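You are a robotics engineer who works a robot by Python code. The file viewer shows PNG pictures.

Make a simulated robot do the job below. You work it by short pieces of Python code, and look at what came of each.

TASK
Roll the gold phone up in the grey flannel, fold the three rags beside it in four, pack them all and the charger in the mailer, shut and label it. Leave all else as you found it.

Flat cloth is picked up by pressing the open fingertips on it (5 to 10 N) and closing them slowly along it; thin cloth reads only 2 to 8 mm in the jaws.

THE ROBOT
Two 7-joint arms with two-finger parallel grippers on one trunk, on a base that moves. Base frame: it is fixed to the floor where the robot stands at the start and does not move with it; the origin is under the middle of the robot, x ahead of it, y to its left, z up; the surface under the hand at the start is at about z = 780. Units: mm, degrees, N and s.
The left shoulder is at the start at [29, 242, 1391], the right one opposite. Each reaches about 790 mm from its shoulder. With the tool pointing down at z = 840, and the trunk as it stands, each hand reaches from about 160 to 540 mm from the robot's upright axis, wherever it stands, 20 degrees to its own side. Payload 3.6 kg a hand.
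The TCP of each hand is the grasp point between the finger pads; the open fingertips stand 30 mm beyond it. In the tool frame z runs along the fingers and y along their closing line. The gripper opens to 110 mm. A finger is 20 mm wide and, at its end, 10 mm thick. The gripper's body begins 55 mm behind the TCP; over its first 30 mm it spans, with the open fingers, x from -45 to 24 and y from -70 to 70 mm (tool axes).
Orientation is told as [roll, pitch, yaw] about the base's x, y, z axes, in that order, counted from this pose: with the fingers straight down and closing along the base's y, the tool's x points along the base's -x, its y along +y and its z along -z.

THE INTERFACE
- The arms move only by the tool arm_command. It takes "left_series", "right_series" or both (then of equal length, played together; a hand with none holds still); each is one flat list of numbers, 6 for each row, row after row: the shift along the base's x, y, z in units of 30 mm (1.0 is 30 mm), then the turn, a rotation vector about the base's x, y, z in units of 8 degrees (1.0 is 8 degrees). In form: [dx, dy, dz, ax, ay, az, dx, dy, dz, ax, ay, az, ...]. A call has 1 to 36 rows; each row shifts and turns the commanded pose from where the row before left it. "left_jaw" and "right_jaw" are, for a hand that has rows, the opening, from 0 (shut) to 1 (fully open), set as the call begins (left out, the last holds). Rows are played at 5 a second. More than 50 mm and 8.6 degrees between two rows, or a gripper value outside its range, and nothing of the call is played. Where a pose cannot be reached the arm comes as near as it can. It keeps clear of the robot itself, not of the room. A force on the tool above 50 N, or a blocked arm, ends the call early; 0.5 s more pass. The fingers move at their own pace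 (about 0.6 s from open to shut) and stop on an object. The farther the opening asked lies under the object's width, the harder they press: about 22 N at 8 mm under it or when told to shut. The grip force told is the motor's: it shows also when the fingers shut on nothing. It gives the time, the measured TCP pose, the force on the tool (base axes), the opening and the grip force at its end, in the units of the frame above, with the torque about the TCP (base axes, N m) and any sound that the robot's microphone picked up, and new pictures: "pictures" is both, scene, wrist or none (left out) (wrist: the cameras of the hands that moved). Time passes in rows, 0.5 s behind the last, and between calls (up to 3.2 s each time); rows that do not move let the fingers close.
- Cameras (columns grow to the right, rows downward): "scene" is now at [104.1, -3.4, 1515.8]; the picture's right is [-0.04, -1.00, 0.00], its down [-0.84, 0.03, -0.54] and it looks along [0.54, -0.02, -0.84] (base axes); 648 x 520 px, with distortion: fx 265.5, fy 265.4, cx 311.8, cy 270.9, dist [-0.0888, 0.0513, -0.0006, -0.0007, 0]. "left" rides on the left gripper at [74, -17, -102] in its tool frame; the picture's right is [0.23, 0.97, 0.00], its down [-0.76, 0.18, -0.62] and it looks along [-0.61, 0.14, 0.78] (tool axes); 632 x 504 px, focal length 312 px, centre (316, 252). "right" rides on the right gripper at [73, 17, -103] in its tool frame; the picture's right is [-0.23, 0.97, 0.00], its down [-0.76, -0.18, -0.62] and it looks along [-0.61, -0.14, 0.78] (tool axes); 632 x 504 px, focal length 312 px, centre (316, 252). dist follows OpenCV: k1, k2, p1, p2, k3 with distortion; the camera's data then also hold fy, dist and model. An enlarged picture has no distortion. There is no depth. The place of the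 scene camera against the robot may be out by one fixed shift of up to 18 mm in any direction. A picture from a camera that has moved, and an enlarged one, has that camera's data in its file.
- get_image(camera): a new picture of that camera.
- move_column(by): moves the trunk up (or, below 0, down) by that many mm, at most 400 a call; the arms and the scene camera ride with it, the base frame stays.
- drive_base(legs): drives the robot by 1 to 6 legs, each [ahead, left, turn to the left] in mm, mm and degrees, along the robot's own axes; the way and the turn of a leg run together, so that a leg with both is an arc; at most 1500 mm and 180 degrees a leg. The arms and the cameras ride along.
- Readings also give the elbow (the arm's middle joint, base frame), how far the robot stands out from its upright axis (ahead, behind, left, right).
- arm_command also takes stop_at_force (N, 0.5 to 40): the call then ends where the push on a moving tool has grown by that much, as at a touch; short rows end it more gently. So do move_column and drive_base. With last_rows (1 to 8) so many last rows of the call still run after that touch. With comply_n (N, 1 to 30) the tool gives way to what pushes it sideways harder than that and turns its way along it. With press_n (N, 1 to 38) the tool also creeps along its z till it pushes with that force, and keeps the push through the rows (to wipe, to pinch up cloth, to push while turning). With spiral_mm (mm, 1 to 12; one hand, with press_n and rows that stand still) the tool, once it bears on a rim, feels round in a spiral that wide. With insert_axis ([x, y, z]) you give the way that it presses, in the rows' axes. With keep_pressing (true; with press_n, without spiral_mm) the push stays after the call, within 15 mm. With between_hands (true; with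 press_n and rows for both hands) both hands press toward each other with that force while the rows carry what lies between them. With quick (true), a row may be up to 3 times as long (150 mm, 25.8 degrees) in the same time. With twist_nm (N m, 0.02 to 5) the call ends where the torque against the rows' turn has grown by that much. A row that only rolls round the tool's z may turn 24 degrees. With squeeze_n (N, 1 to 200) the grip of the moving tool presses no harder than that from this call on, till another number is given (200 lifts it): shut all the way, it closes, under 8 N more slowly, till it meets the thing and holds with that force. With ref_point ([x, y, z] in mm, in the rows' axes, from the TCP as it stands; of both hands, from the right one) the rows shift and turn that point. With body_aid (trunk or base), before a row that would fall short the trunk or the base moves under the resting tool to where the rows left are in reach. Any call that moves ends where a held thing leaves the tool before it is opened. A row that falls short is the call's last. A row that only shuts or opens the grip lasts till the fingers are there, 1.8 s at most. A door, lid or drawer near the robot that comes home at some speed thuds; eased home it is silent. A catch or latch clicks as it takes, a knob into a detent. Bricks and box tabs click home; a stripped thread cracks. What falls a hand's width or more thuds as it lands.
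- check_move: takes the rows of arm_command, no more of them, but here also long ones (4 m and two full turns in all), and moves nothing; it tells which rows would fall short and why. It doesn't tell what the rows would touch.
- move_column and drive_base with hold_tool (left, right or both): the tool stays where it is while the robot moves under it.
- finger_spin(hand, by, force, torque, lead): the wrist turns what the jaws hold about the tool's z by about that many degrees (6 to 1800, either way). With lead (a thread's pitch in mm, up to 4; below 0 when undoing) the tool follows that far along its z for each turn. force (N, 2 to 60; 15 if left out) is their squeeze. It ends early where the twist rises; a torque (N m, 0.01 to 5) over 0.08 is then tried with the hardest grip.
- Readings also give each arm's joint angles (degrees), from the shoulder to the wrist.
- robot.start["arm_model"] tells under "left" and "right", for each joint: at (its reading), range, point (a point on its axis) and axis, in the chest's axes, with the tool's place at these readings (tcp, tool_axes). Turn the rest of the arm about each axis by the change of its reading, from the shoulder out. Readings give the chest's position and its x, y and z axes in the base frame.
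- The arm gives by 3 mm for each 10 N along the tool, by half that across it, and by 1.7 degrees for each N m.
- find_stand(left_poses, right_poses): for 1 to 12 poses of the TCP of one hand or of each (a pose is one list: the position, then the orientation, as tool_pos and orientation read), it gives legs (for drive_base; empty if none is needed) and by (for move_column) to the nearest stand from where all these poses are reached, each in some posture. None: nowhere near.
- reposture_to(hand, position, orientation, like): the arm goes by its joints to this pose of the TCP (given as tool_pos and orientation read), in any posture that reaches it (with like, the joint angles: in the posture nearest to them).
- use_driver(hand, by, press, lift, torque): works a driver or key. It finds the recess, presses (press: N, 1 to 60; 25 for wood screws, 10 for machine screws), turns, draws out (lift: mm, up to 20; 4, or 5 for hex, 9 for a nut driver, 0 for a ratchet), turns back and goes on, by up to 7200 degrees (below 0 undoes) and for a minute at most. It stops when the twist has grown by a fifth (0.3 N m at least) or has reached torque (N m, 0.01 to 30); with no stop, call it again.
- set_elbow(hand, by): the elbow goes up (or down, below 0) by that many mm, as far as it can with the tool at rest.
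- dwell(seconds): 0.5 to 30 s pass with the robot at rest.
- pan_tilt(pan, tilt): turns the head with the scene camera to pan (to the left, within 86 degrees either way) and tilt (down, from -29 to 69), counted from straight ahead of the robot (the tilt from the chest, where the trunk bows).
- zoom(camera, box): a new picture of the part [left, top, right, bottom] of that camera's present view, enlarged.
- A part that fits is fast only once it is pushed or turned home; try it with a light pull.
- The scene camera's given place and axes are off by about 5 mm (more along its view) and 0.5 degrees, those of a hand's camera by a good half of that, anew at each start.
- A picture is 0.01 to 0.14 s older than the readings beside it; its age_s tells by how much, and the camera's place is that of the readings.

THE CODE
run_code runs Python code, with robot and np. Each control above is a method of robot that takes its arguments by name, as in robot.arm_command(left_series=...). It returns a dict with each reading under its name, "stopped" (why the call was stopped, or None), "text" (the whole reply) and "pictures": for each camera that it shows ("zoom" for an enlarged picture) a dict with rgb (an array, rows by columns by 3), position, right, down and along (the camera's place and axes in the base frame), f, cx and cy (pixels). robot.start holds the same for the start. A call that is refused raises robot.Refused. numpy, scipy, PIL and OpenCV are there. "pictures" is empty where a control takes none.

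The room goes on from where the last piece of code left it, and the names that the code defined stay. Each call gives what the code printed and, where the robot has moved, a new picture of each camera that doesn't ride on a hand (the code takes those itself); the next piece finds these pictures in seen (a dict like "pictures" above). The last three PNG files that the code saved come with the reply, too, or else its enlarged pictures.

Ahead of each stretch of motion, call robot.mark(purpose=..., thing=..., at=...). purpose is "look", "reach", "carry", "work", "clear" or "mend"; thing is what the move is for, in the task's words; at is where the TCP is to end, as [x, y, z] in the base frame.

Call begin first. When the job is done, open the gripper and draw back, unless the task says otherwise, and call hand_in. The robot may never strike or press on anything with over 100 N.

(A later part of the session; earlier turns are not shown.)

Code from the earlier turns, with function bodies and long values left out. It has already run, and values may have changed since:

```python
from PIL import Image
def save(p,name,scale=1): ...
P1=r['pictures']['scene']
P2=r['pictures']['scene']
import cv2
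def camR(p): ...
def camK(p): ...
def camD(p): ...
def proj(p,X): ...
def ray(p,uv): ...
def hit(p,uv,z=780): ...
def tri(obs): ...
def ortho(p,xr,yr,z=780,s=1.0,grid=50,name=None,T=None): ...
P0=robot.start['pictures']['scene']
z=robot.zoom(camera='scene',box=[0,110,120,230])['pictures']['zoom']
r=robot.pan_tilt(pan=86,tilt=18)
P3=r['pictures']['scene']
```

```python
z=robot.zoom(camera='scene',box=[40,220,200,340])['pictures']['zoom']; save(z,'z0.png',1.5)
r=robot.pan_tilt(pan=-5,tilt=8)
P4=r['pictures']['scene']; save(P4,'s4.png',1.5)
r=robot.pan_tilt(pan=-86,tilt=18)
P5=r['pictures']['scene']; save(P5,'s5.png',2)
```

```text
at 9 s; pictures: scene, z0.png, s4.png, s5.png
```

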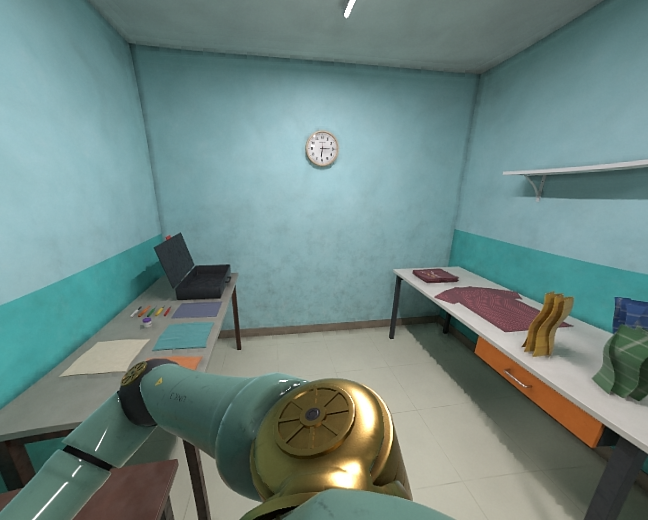

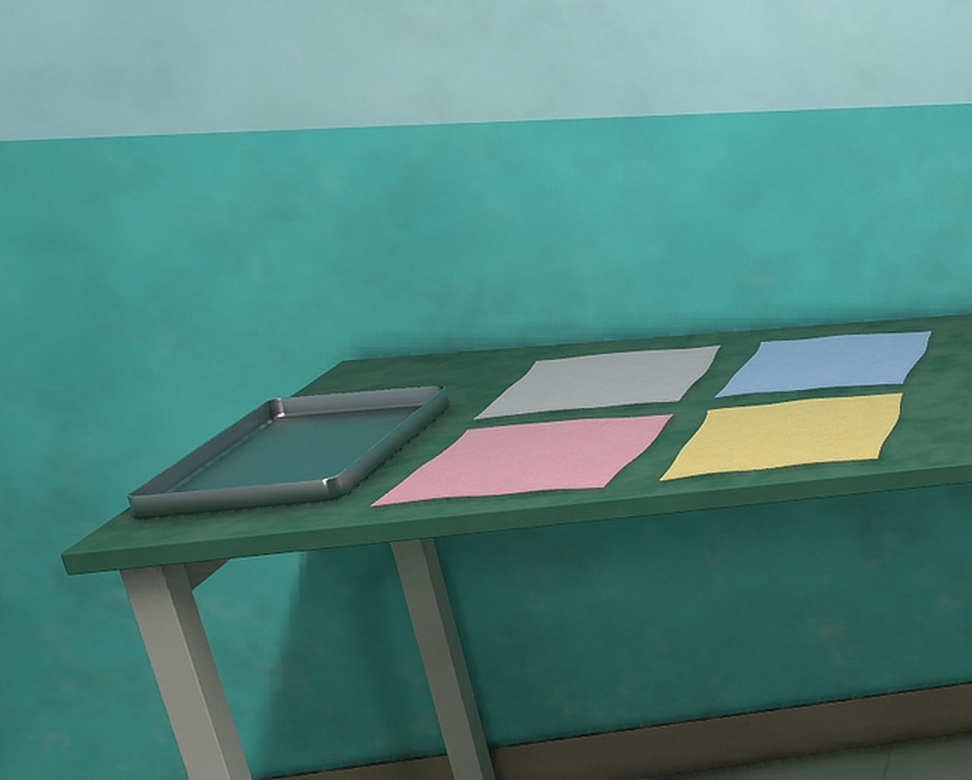

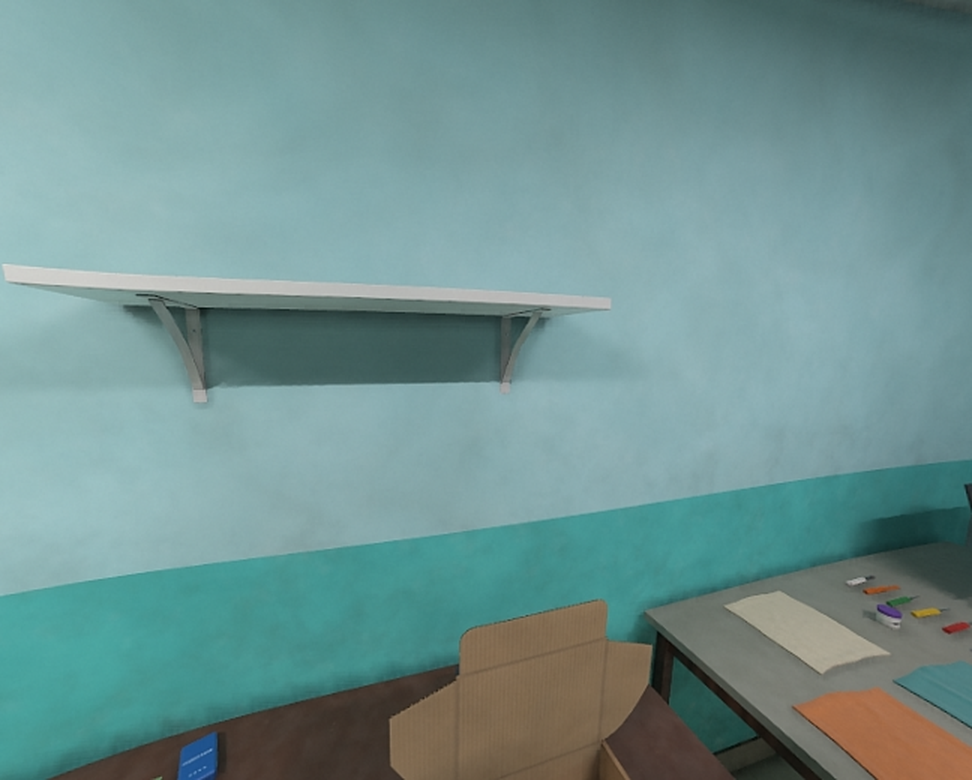

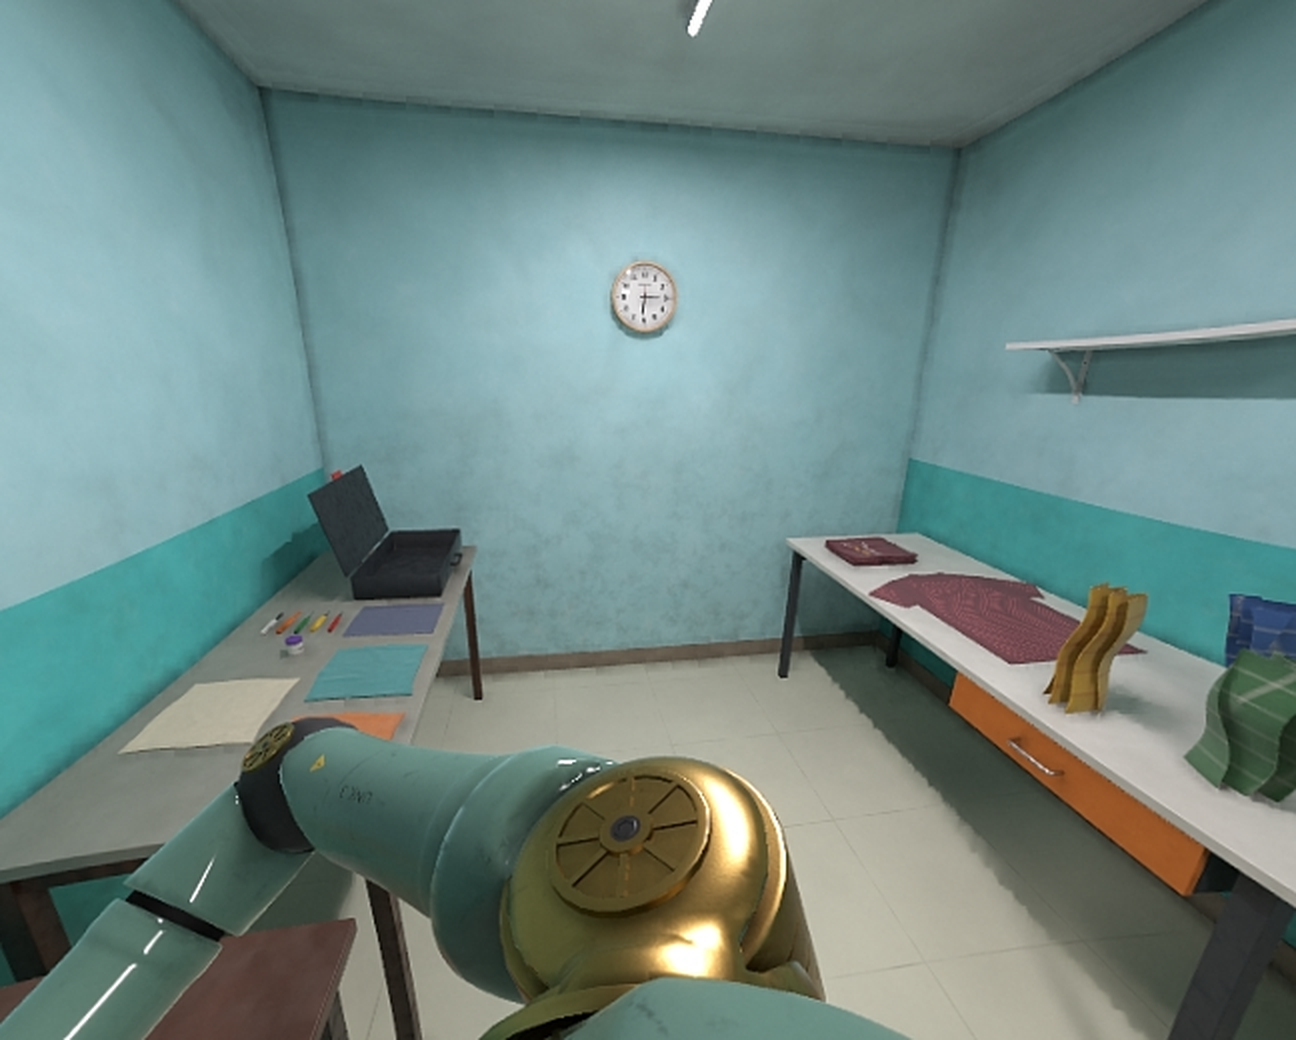

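```python
ortho(P1,(300,1200),(-700,500),s=0.9,grid=100,name='o0.png')
ortho(P4,(300,1200),(-700,700),s=0.9,grid=100,name='o2.png')
print(hit(P3,[[14,462]],0))
print(hit(P5,[[394,270],[648,455]],780),hit(P5,[[392,338]],0))
print(hit(P3,[[95,395],[270,365],[322,321],[10,362]],0))
z=robot.zoom(camera='scene',box=[480,250,648,440])['pictures']['zoom']; save(z,'z0.png',1.5)
```

```text
[[-1666.85010366  1408.64146812     0.        ]]
[[ -609.52196803 -2686.65430233   780.        ]
 [ -966.96208651  -815.98886166   780.        ]] [[ -664.72800457 -2678.75519161     0.        ]]
[[-1590.81648641  1886.61351966     0.        ]
 [ -209.10389575  2189.89840723     0.        ]
 [  365.48586017  2999.64181983     0.        ]
 [-2674.8417381   2402.28724157     0.        ]]
at 9 s; pictures: o0.png, o2.png, z0.png
```

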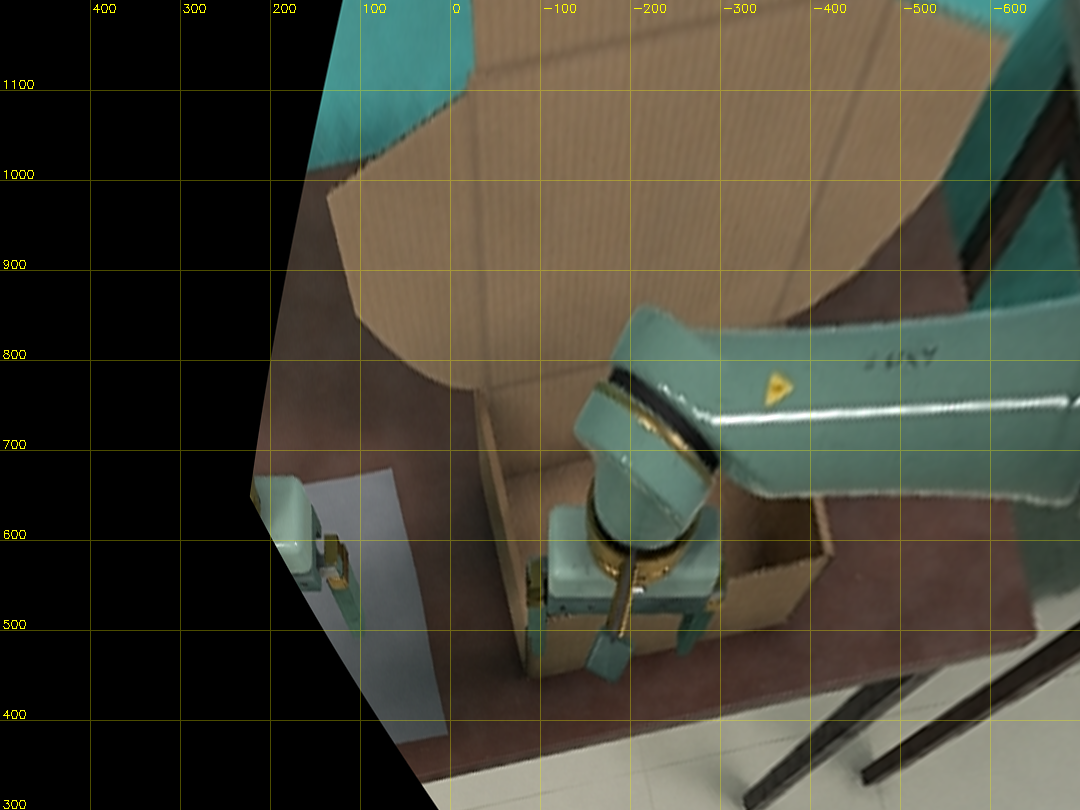

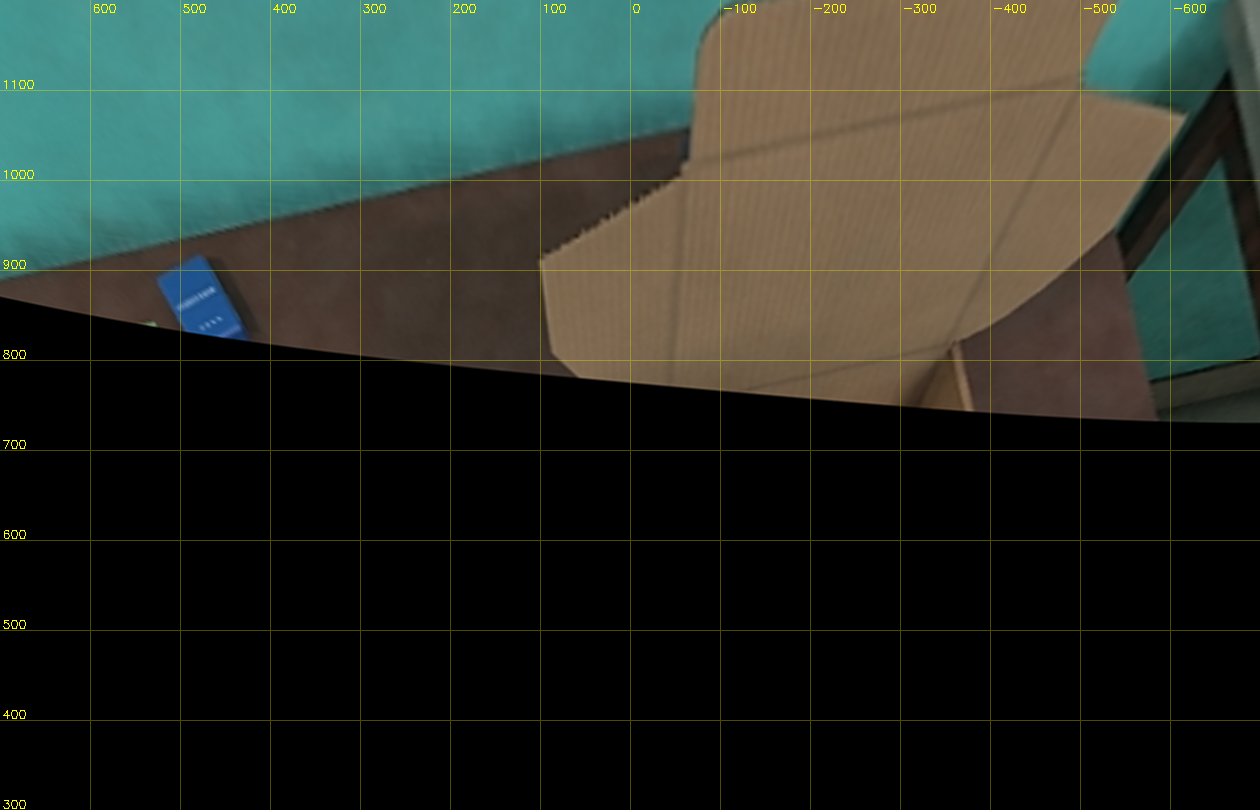

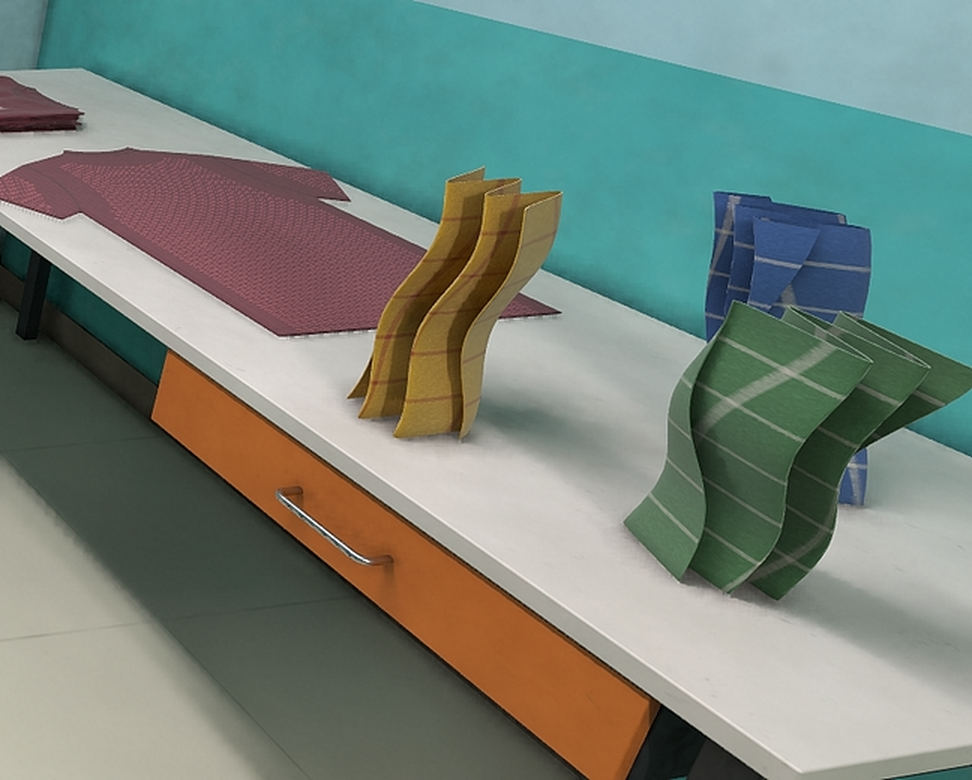

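```python
robot.mark(purpose="look",thing="gold phone, charger and label",at=[-600,300,1010])
r=robot.pan_tilt(pan=20,tilt=30)
P6=r['pictures']['scene']
r=robot.drive_base(legs=[[-250,0,20],[0,0,125]])
print(r['text'])
P7=r['pictures']['scene']; save(P7,'s.png',2)
```

```text
t: 18.3
left_tool_pos: [-635.7, 93.3, 1012.4]
left_orientation: [-0.1, 0.2, 143.8]
left_contact_force: [0.0, 0.0, 0.1]
left_wrist_torque: [0.0, 0.01, 0.0]
left_opening: 109.9
left_finger_force: 0.0
left_joint angles: [30.0, 18.2, -44.0, 101.4, 87.3, -139.1, 102.0]
left_elbow: [-594.1, -185.2, 1134.9]
right_tool_pos: [-473.1, 305.2, 998.6]
right_orientation: [-0.2, -0.1, 143.1]
right_contact_force: [0.2, 0.2, -0.2]
right_wrist_torque: [-0.03, 0.02, 0.01]
right_opening: 109.9
right_finger_force: 0.0
right_joint angles: [74.2, 34.2, -105.9, 102.6, -134.5, 81.9, -128.5]
right_elbow: [-246.9, 446.1, 1302.0]
trunk travel left (down, up): [-505.0, 258.0]
robot x, y, heading: [-250.9, -43.4, 143.4]
stands out: [450.0, 310.0, 390.0, 460.0]
chest position: [-257.1, -36.5, 1391.3]
chest axes: [[-0.8036, 0.5946, -0.0266], [-0.5948, -0.8039, -0.0002], [-0.0215, 0.0157, 0.9996]]
head pan, tilt: [20.0, 30.0]
at 18 s; pictures: scene, s.png
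```

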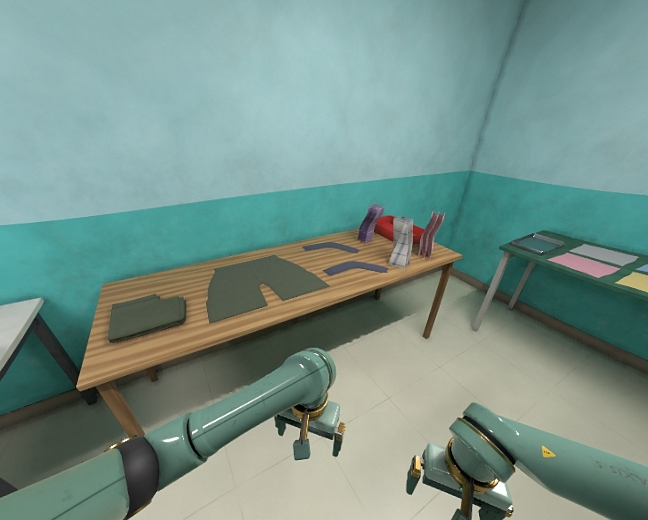

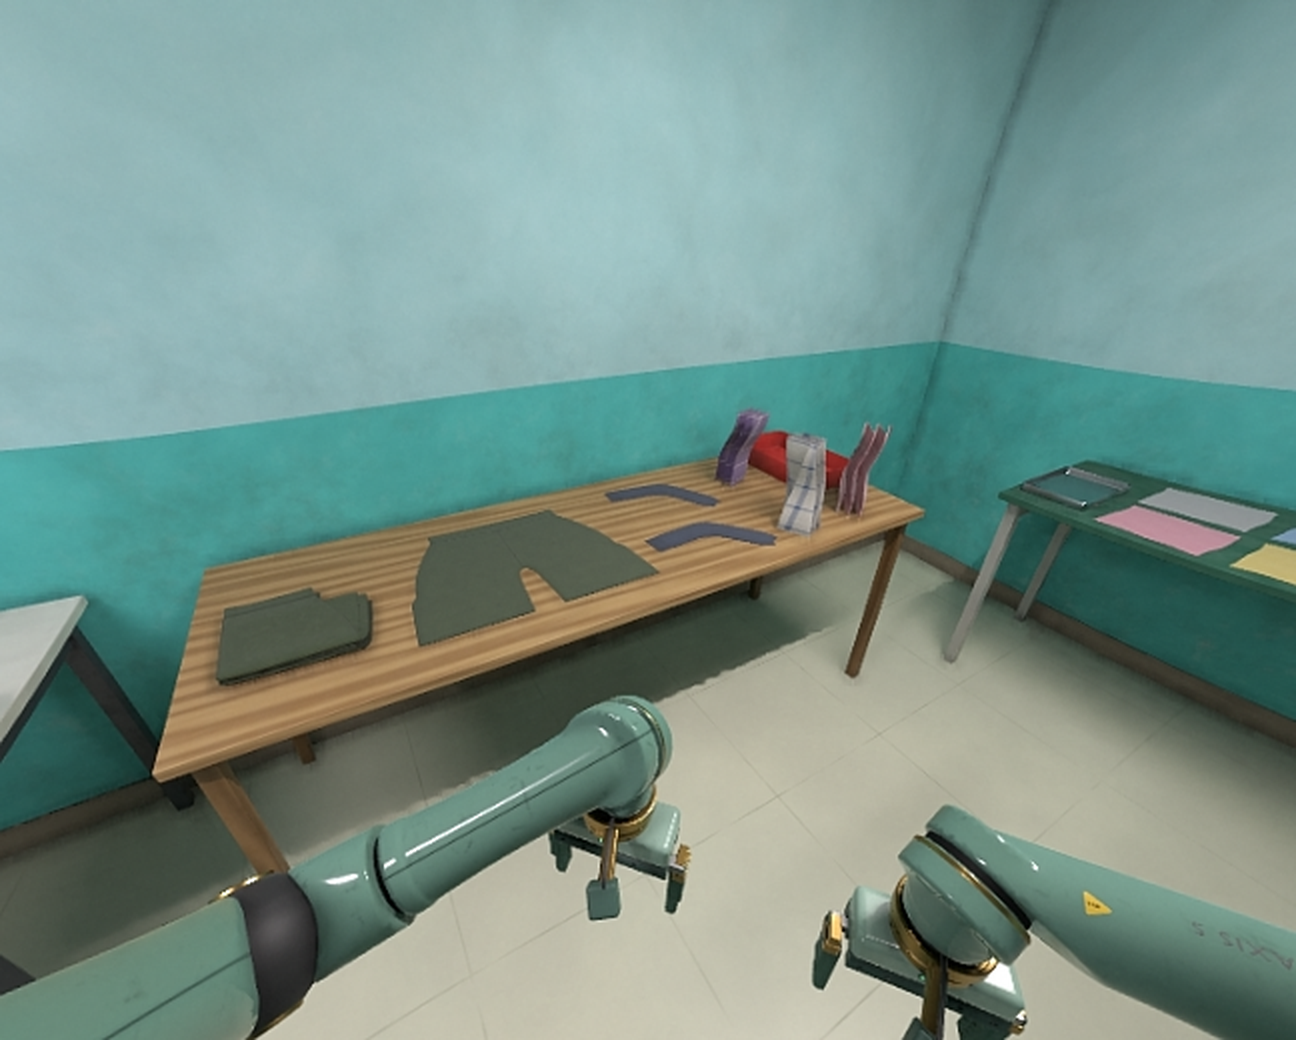

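```python
z=robot.zoom(camera='scene',box=[340,190,460,290])['pictures']['zoom']; save(z,'z0.png',1.3)
save(P6,'s6.png',2)
Image.fromarray(P4['rgb'][390:520,230:450]).resize((1320,780),Image.LANCZOS).save('c4.png')
```

```text
at 18 s; pictures: z0.png, s6.png, c4.png
```

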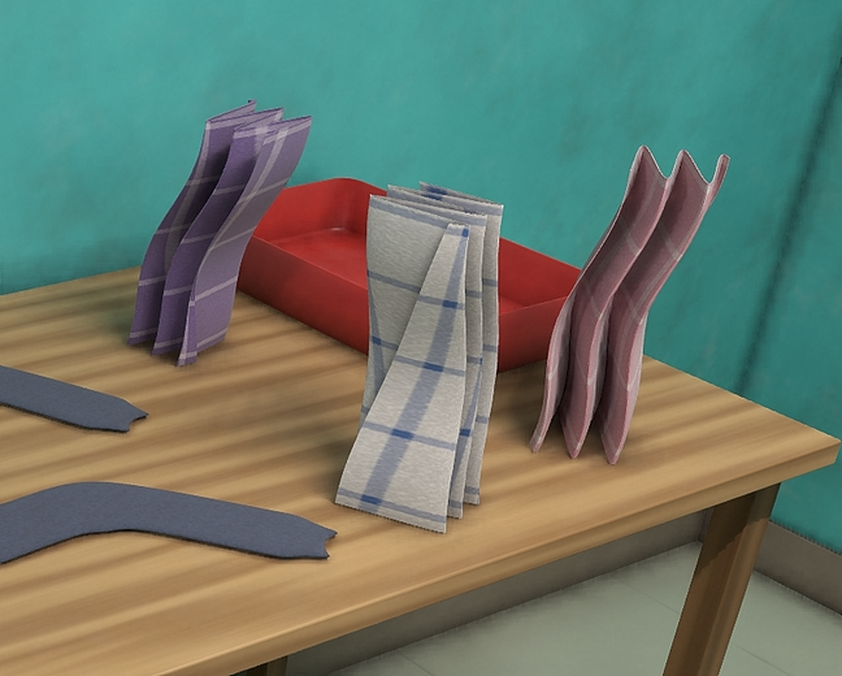

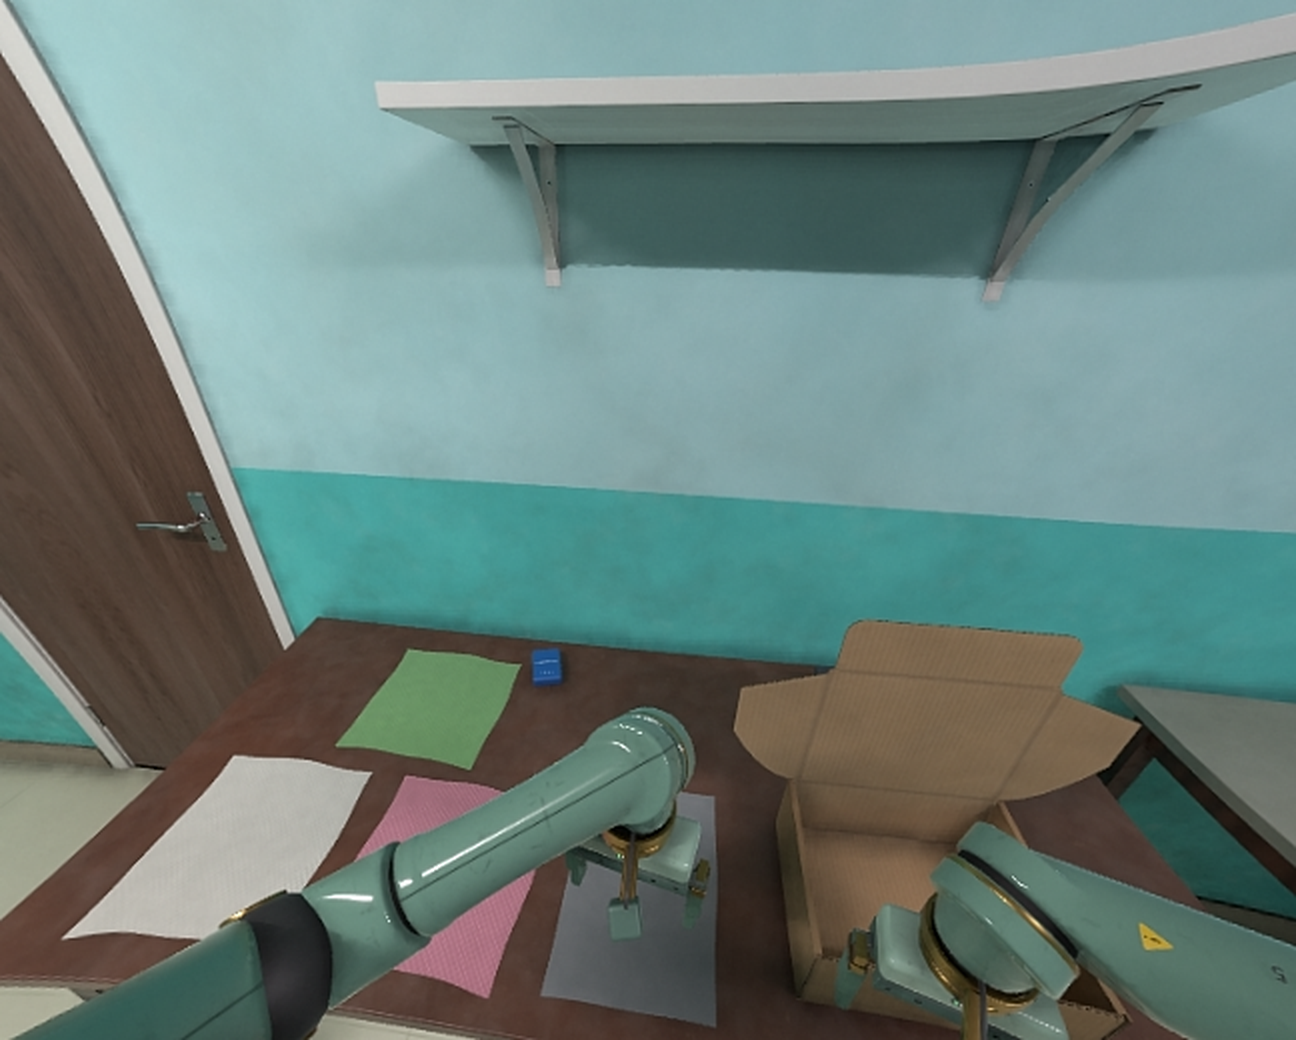

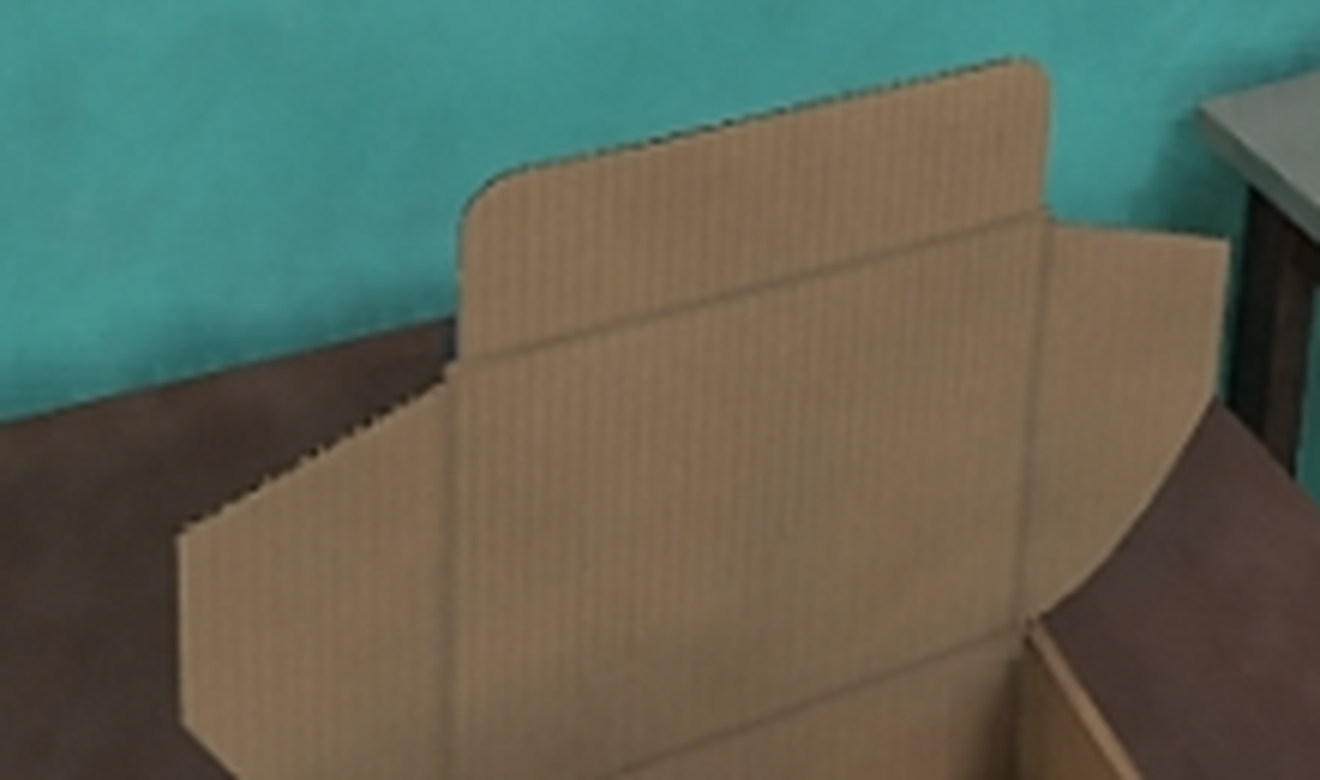

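```python
TH=np.radians(13.0)
RT=np.array([[np.cos(TH),-np.sin(TH),0],[np.sin(TH),np.cos(TH),0],[0,0,1]])
def W(p): return np.array(p,float)@RT.T      # table frame -> base frame
def U(p): return np.array(p,float)@RT        # base frame -> table frame
S=dict(r)
def upd(r):
    global S
    S.update({k:v for k,v in r.items() if k not in ('pictures',)})
    return r
def leg_to(u,v,hd=13.0,frm=None):
    x,y,h=S['robot x, y, heading'] if frm is None else frm
    t=W([u,v,0])[:2]-[x,y]; a=np.radians(h)
    d=np.array([np.cos(a)*t[0]+np.sin(a)*t[1],-np.sin(a)*t[0]+np.cos(a)*t[1]])
    dh=(hd-h+180)%360-180; w=np.radians(dh)
    if abs(w)>1e-3:
        V=np.array([[np.sin(w),-(1-np.cos(w))],[1-np.cos(w),np.sin(w)]])/w
        d=np.linalg.solve(V,d)
    return [float(d[0]),float(d[1]),float(dh)]
lg=leg_to(-60,480); print(lg)
robot.mark(purpose="look",thing="gold phone behind the mailer's lid",at=W([330,600,1010]).tolist())
r=upd(robot.drive_base(legs=[lg]))
r=upd(robot.pan_tilt(pan=-28,tilt=42))
print(r['text'])
P8=r['pictures']['scene']; save(P8,'s.png',2)
```

```text
[632.2423531734225, 23.919138433069737, -130.4]
t: 27.4
left_tool_pos: [188.9, 657.1, 1012.6]
left_orientation: [0.0, 0.2, 13.2]
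left_contact_force: [0.2, 0.1, 0.0]
left_wrist_torque: [-0.01, 0.02, 0.01]
left_opening: 109.9
left_finger_force: 0.1
left_joint angles: [30.0, 18.2, -44.0, 101.4, 87.4, -139.1, 102.0]
left_elbow: [-49.0, 806.9, 1135.0]
right_tool_pos: [244.1, 396.0, 998.8]
right_orientation: [-0.2, -0.1, 12.4]
right_contact_force: [-0.1, -0.3, -0.1]
right_wrist_torque: [0.03, -0.01, 0.01]
right_opening: 109.9
right_finger_force: 0.0
right_joint angles: [74.2, 34.2, -105.9, 102.6, -134.5, 81.8, -128.5]
right_elbow: [203.0, 133.0, 1302.1]
trunk travel left (down, up): [-505.0, 258.0]
robot x, y, heading: [-167.6, 454.9, 12.8]
stands out: [450.0, 310.0, 390.0, 460.0]
chest position: [-156.0, 454.7, 1391.4]
chest axes: [[0.9745, 0.2227, -0.0266], [-0.2228, 0.9749, 0.0], [0.026, 0.0059, 0.9996]]
head pan, tilt: [-28.0, 42.0]
at 27 s; pictures: scene, s.png
```

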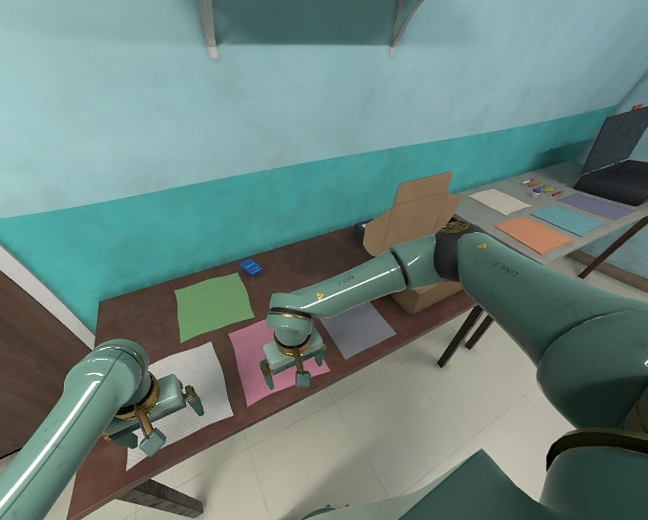

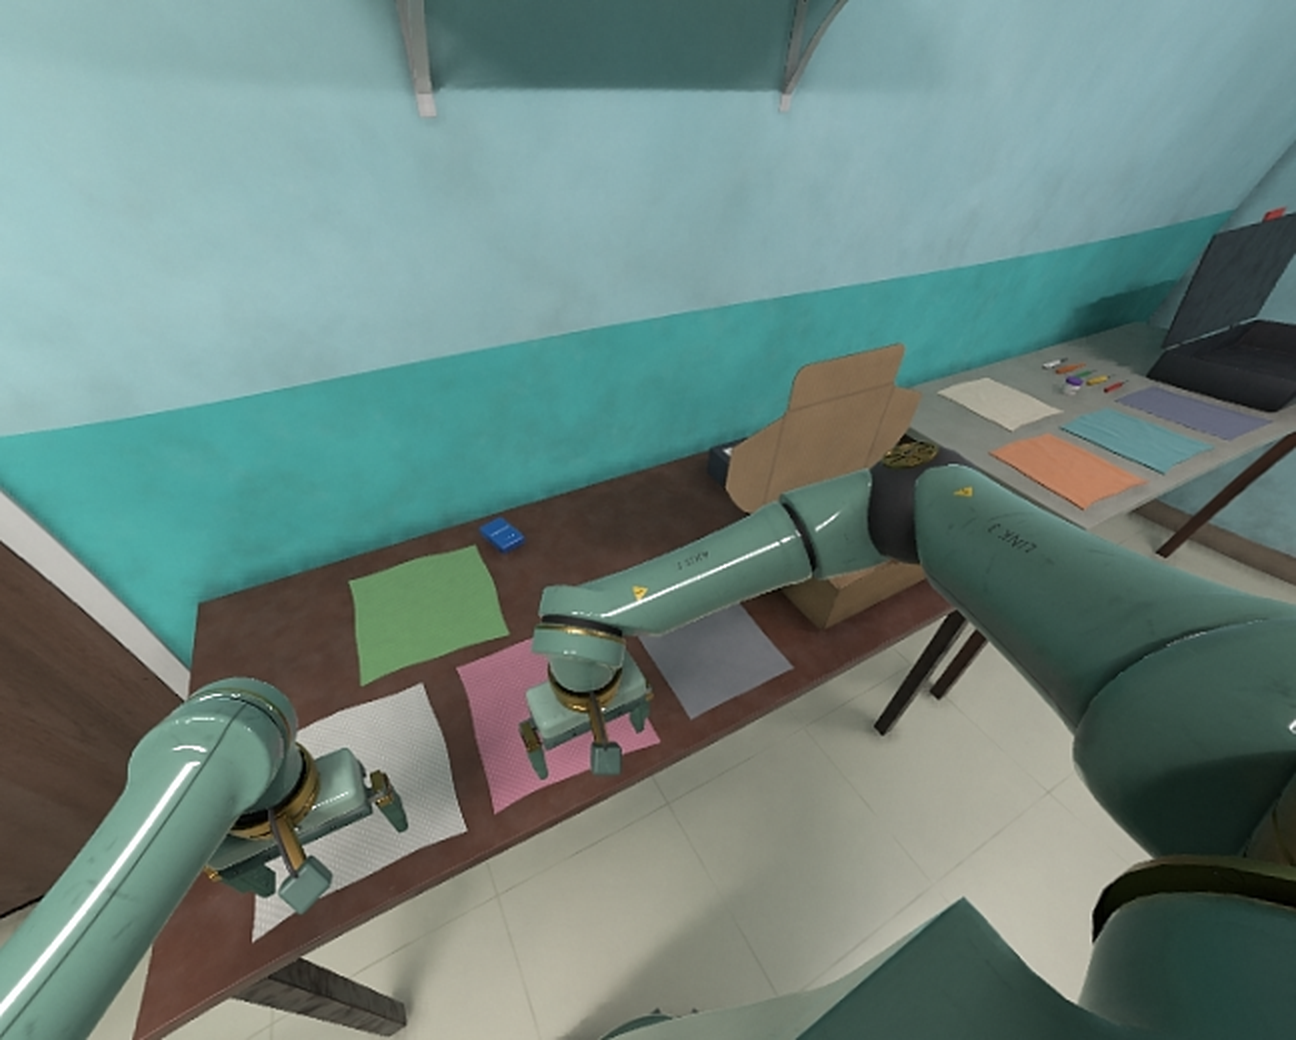

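```python
z=robot.zoom(camera='scene',box=[335,195,415,275])['pictures']['zoom']; save(z,'z0.png',1.5)
ortho(P8,(250,1100),(-700,950),s=0.9,grid=100,name='o0.png',T=W)
```

```text
at 27 s; pictures: z0.png, o0.png
```

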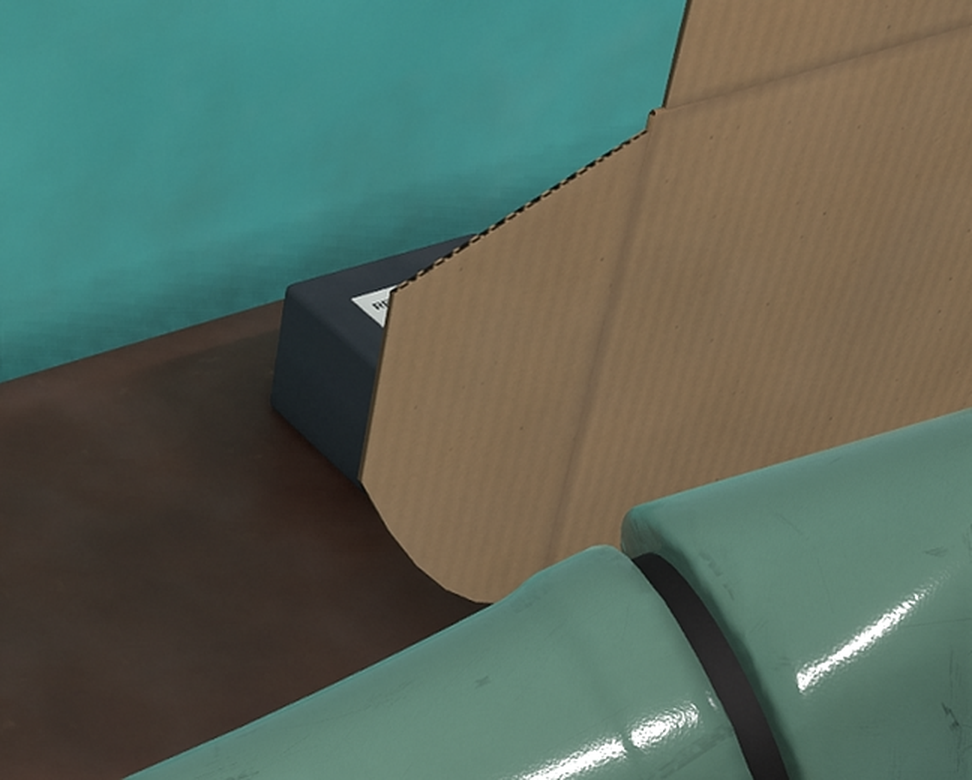

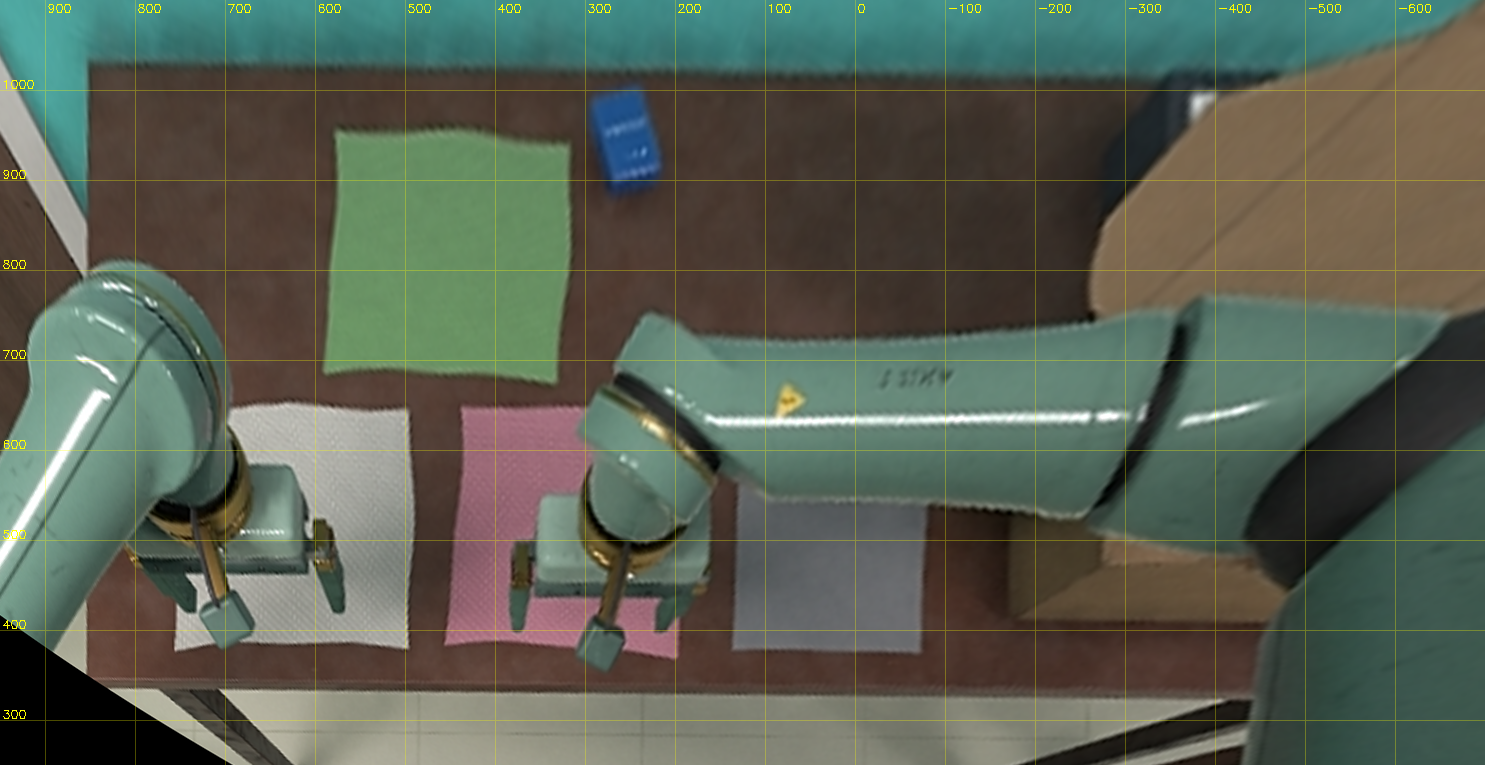

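```python
def crop(p,box,k,name,step=10):
    l,t,r_,b=box
    im=cv2.resize(p['rgb'][t:b,l:r_].astype(np.uint8),None,fx=k,fy=k,interpolation=cv2.INTER_CUBIC)
    o=im.copy()
    for x in range((l//step+1)*step,r_,step):
        c=int((x-l+0.5)*k); cv2.line(o,(c,0),(c,im.shape[0]),(255,255,0),1)
    for y in range((t//step+1)*step,b,step):
        c=int((y-t+0.5)*k); cv2.line(o,(0,c),(im.shape[1],c),(255,255,0),1)
    im=cv2.addWeighted(o,0.2,im,0.8,0)
    for x in range((l//step+1)*step,r_,step): cv2.putText(im,str(x),(int((x-l+0.5)*k)-10,10),0,0.35,(255,255,0),1)
    for y in range((t//step+1)*step,b,step): cv2.putText(im,str(y),(0,int((y-t+0.5)*k)+3),0,0.35,(255,255,0),1)
    Image.fromarray(im).save(name)
crop(P0,[270,120,455,315],5,'c0.png'); crop(P8,[345,165,480,320],6,'c8.png'); crop(P6,[360,300,580,520],5,'c6.png')
```

```text
at 27 s; pictures: c0.png, c8.png, c6.png
```

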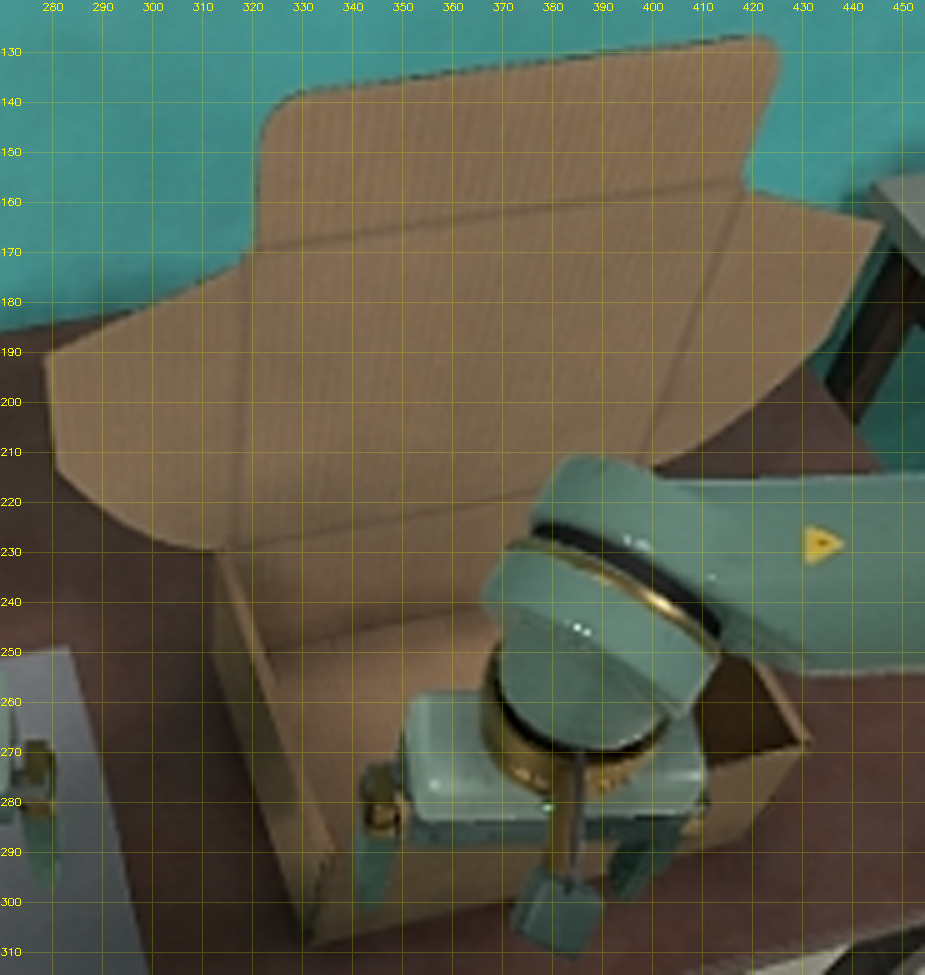

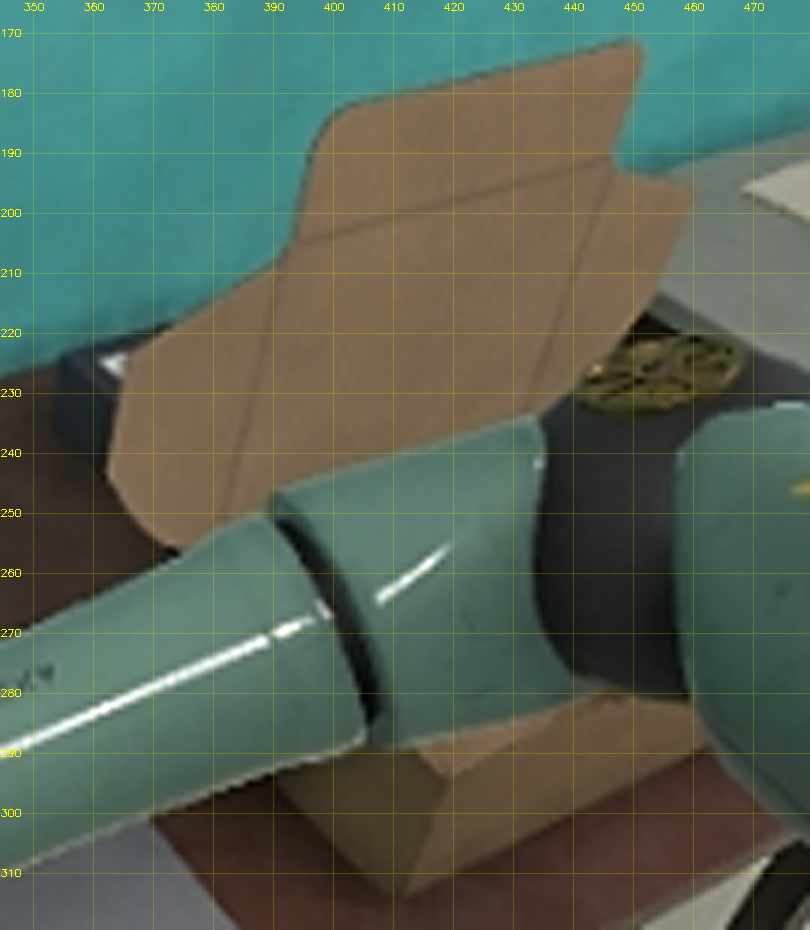

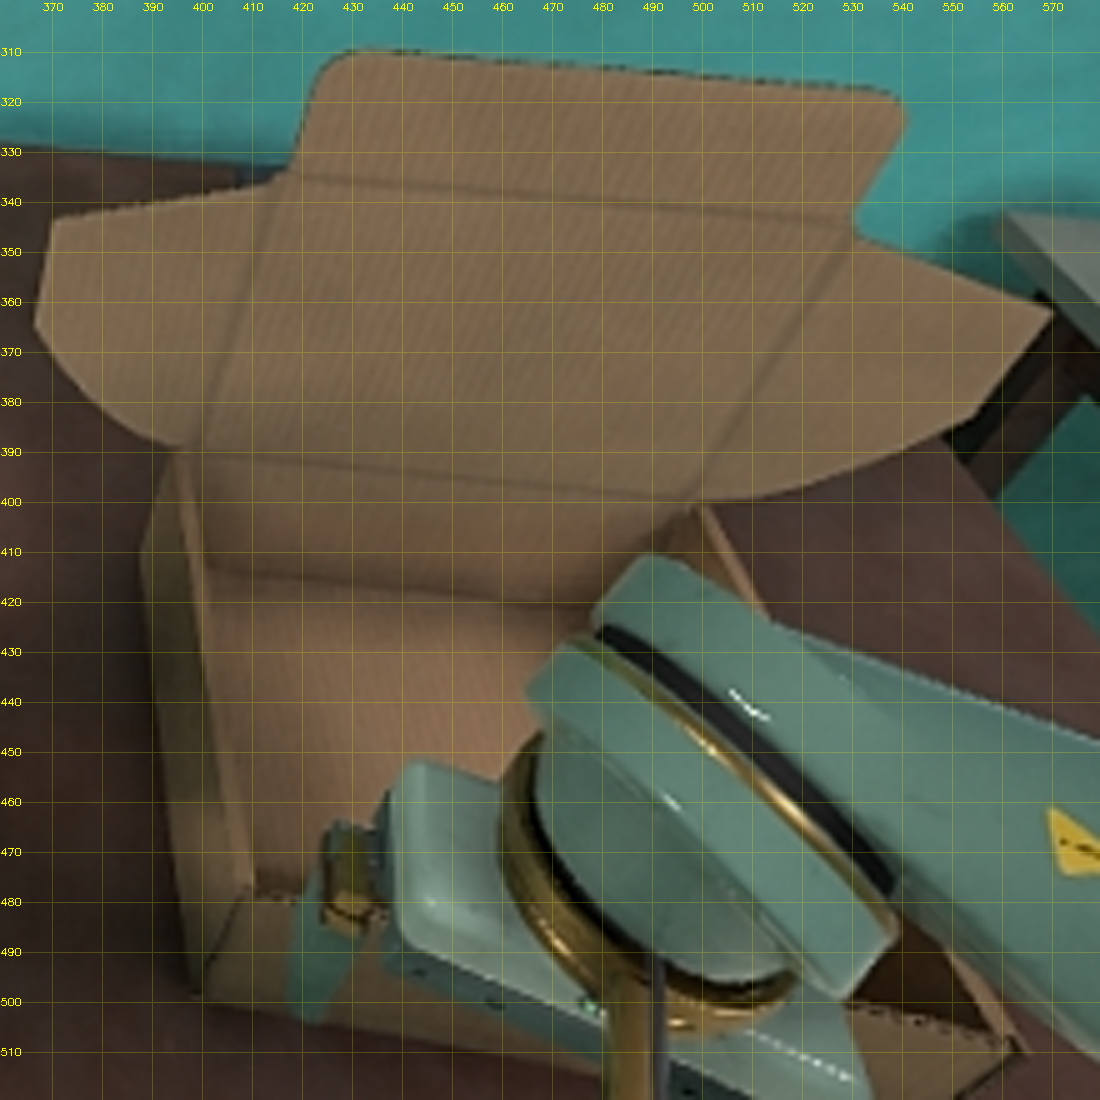

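```python
np.set_printoptions(precision=1,suppress=True,linewidth=150)
pts={'Lflap tip':[(P0,[278.5,190.5]),(P8,[366,223.5]),(P6,[370,343.5])],
'lid TL':[(P0,[320,169.5]),(P8,[393.5,205.3]),(P6,[417,335])],
'lid TR':[(P0,[418,155.5]),(P8,[446.5,190.5]),(P6,[530,343.5])],
'Rflap tip':[(P0,[446,164.3]),(P8,[459.7,195.7]),(P6,[570,362])],
'FL bottom':[(P0,[331,308.5]),(P8,[411.3,314]),(P6,[398.5,499])],
'FL top':[(P0,[335,289.5]),(P8,[418.5,294.5]),(P6,[408,477.5])],
'tuck TR':[(P0,[424,127]),(P8,[451,171]),(P6,[539,319])],
'Lflap low':[(P0,[280.5,213]),(P8,[362.3,243]),(P6,[366.5,364.5])]}
for k,o in pts.items():
    X,e=tri(o); print(k,U(X),e)
print(U(hit(P0,[[314,229.5],[431.5,268],[335,289.5]],880)),U(hit(P6,[[394,390],[500,400],[564,510],[408,477.5]],880)))
print(U(hit(P8,[[353.7,237.5]],780)))
for u,v in [(900,-330),(900,-500),(800,400),(940,250)]:
    for h in ('left','right'):
        r_=robot.find_stand(**{h+'_poses':[W([u,v,830]).tolist()+[0,0,13]]})
        print(u,v,h,{k:x for k,x in r_.items() if k in('legs','by')},r_['text'][:200] if 'legs' not in r_ else '')
```

```text
Lflap tip [ 628.9  -82.5 1071.8] [3.1, 1.5, 3.4]
lid TL [ 627.1 -189.9 1113.6] [2.2, 1.4, 2.6]
lid TR [ 628.7 -457.6 1109.6] [3.5, 2.4, 3.1]
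Rflap tip [ 632.2 -566.5 1061.5] [3.9, 4.3, 4.3]
FL bottom [ 406.6 -167.6  792.4] [2.3, 1.3, 2.4]
FL top [ 414.8 -175.   886.1] [4.1, 0.5, 3.8]
tuck TR [ 629.3 -446.3 1185.8] [3.3, 3.0, 3.8]
Lflap low [630.9 -81.4 991.6] [2.0, 1.5, 2.6]
[[ 644.3 -183.3  880. ]
 [ 412.5 -474.8  880. ]
 [ 420.4 -180.2  880. ]] [[ 638.9 -172.4  880. ]
 [ 636.8 -470.4  880. ]
 [ 410.1 -468.2  880. ]
 [ 415.5 -172.9  880. ]]
[[ 915.8 -269.7  780. ]]
900 -330 left {'legs': [[300.0, -675.0, 0.0], [0.0, 0.0, -60.0]], 'by': -200.0} 
900 -330 right {'legs': [[300.0, -600.0, 0.0], [0.0, 0.0, 60.0]], 'by': -200.0} 
900 -500 left {'legs': [[300.0, -900.0, 0.0], [0.0, 0.0, -60.0]], 'by': -200.0} 
900 -500 right {'legs': [[300.0, -750.0, 0.0], [0.0, 0.0, 60.0]], 'by': -200.0} 
800 400 left {'legs': [[300.0, -150.0, 0.0], [0.0, 0.0, -15.0]], 'by': -200.0} 
800 400 right {'legs': [[225.0, 75.0, 0.0], [0.0, 0.0, 15.0]], 'by': -300.0} 
940 250 left {'legs': [[300.0, -225.0, 0.0], [0.0, 0.0, -60.0]], 'by': -200.0} 
940 250 right {'legs': [[300.0, -150.0, 0.0], [0.0, 0.0, 60.0]], 'by': -200.0}
at 27 s; pictures: scene
```

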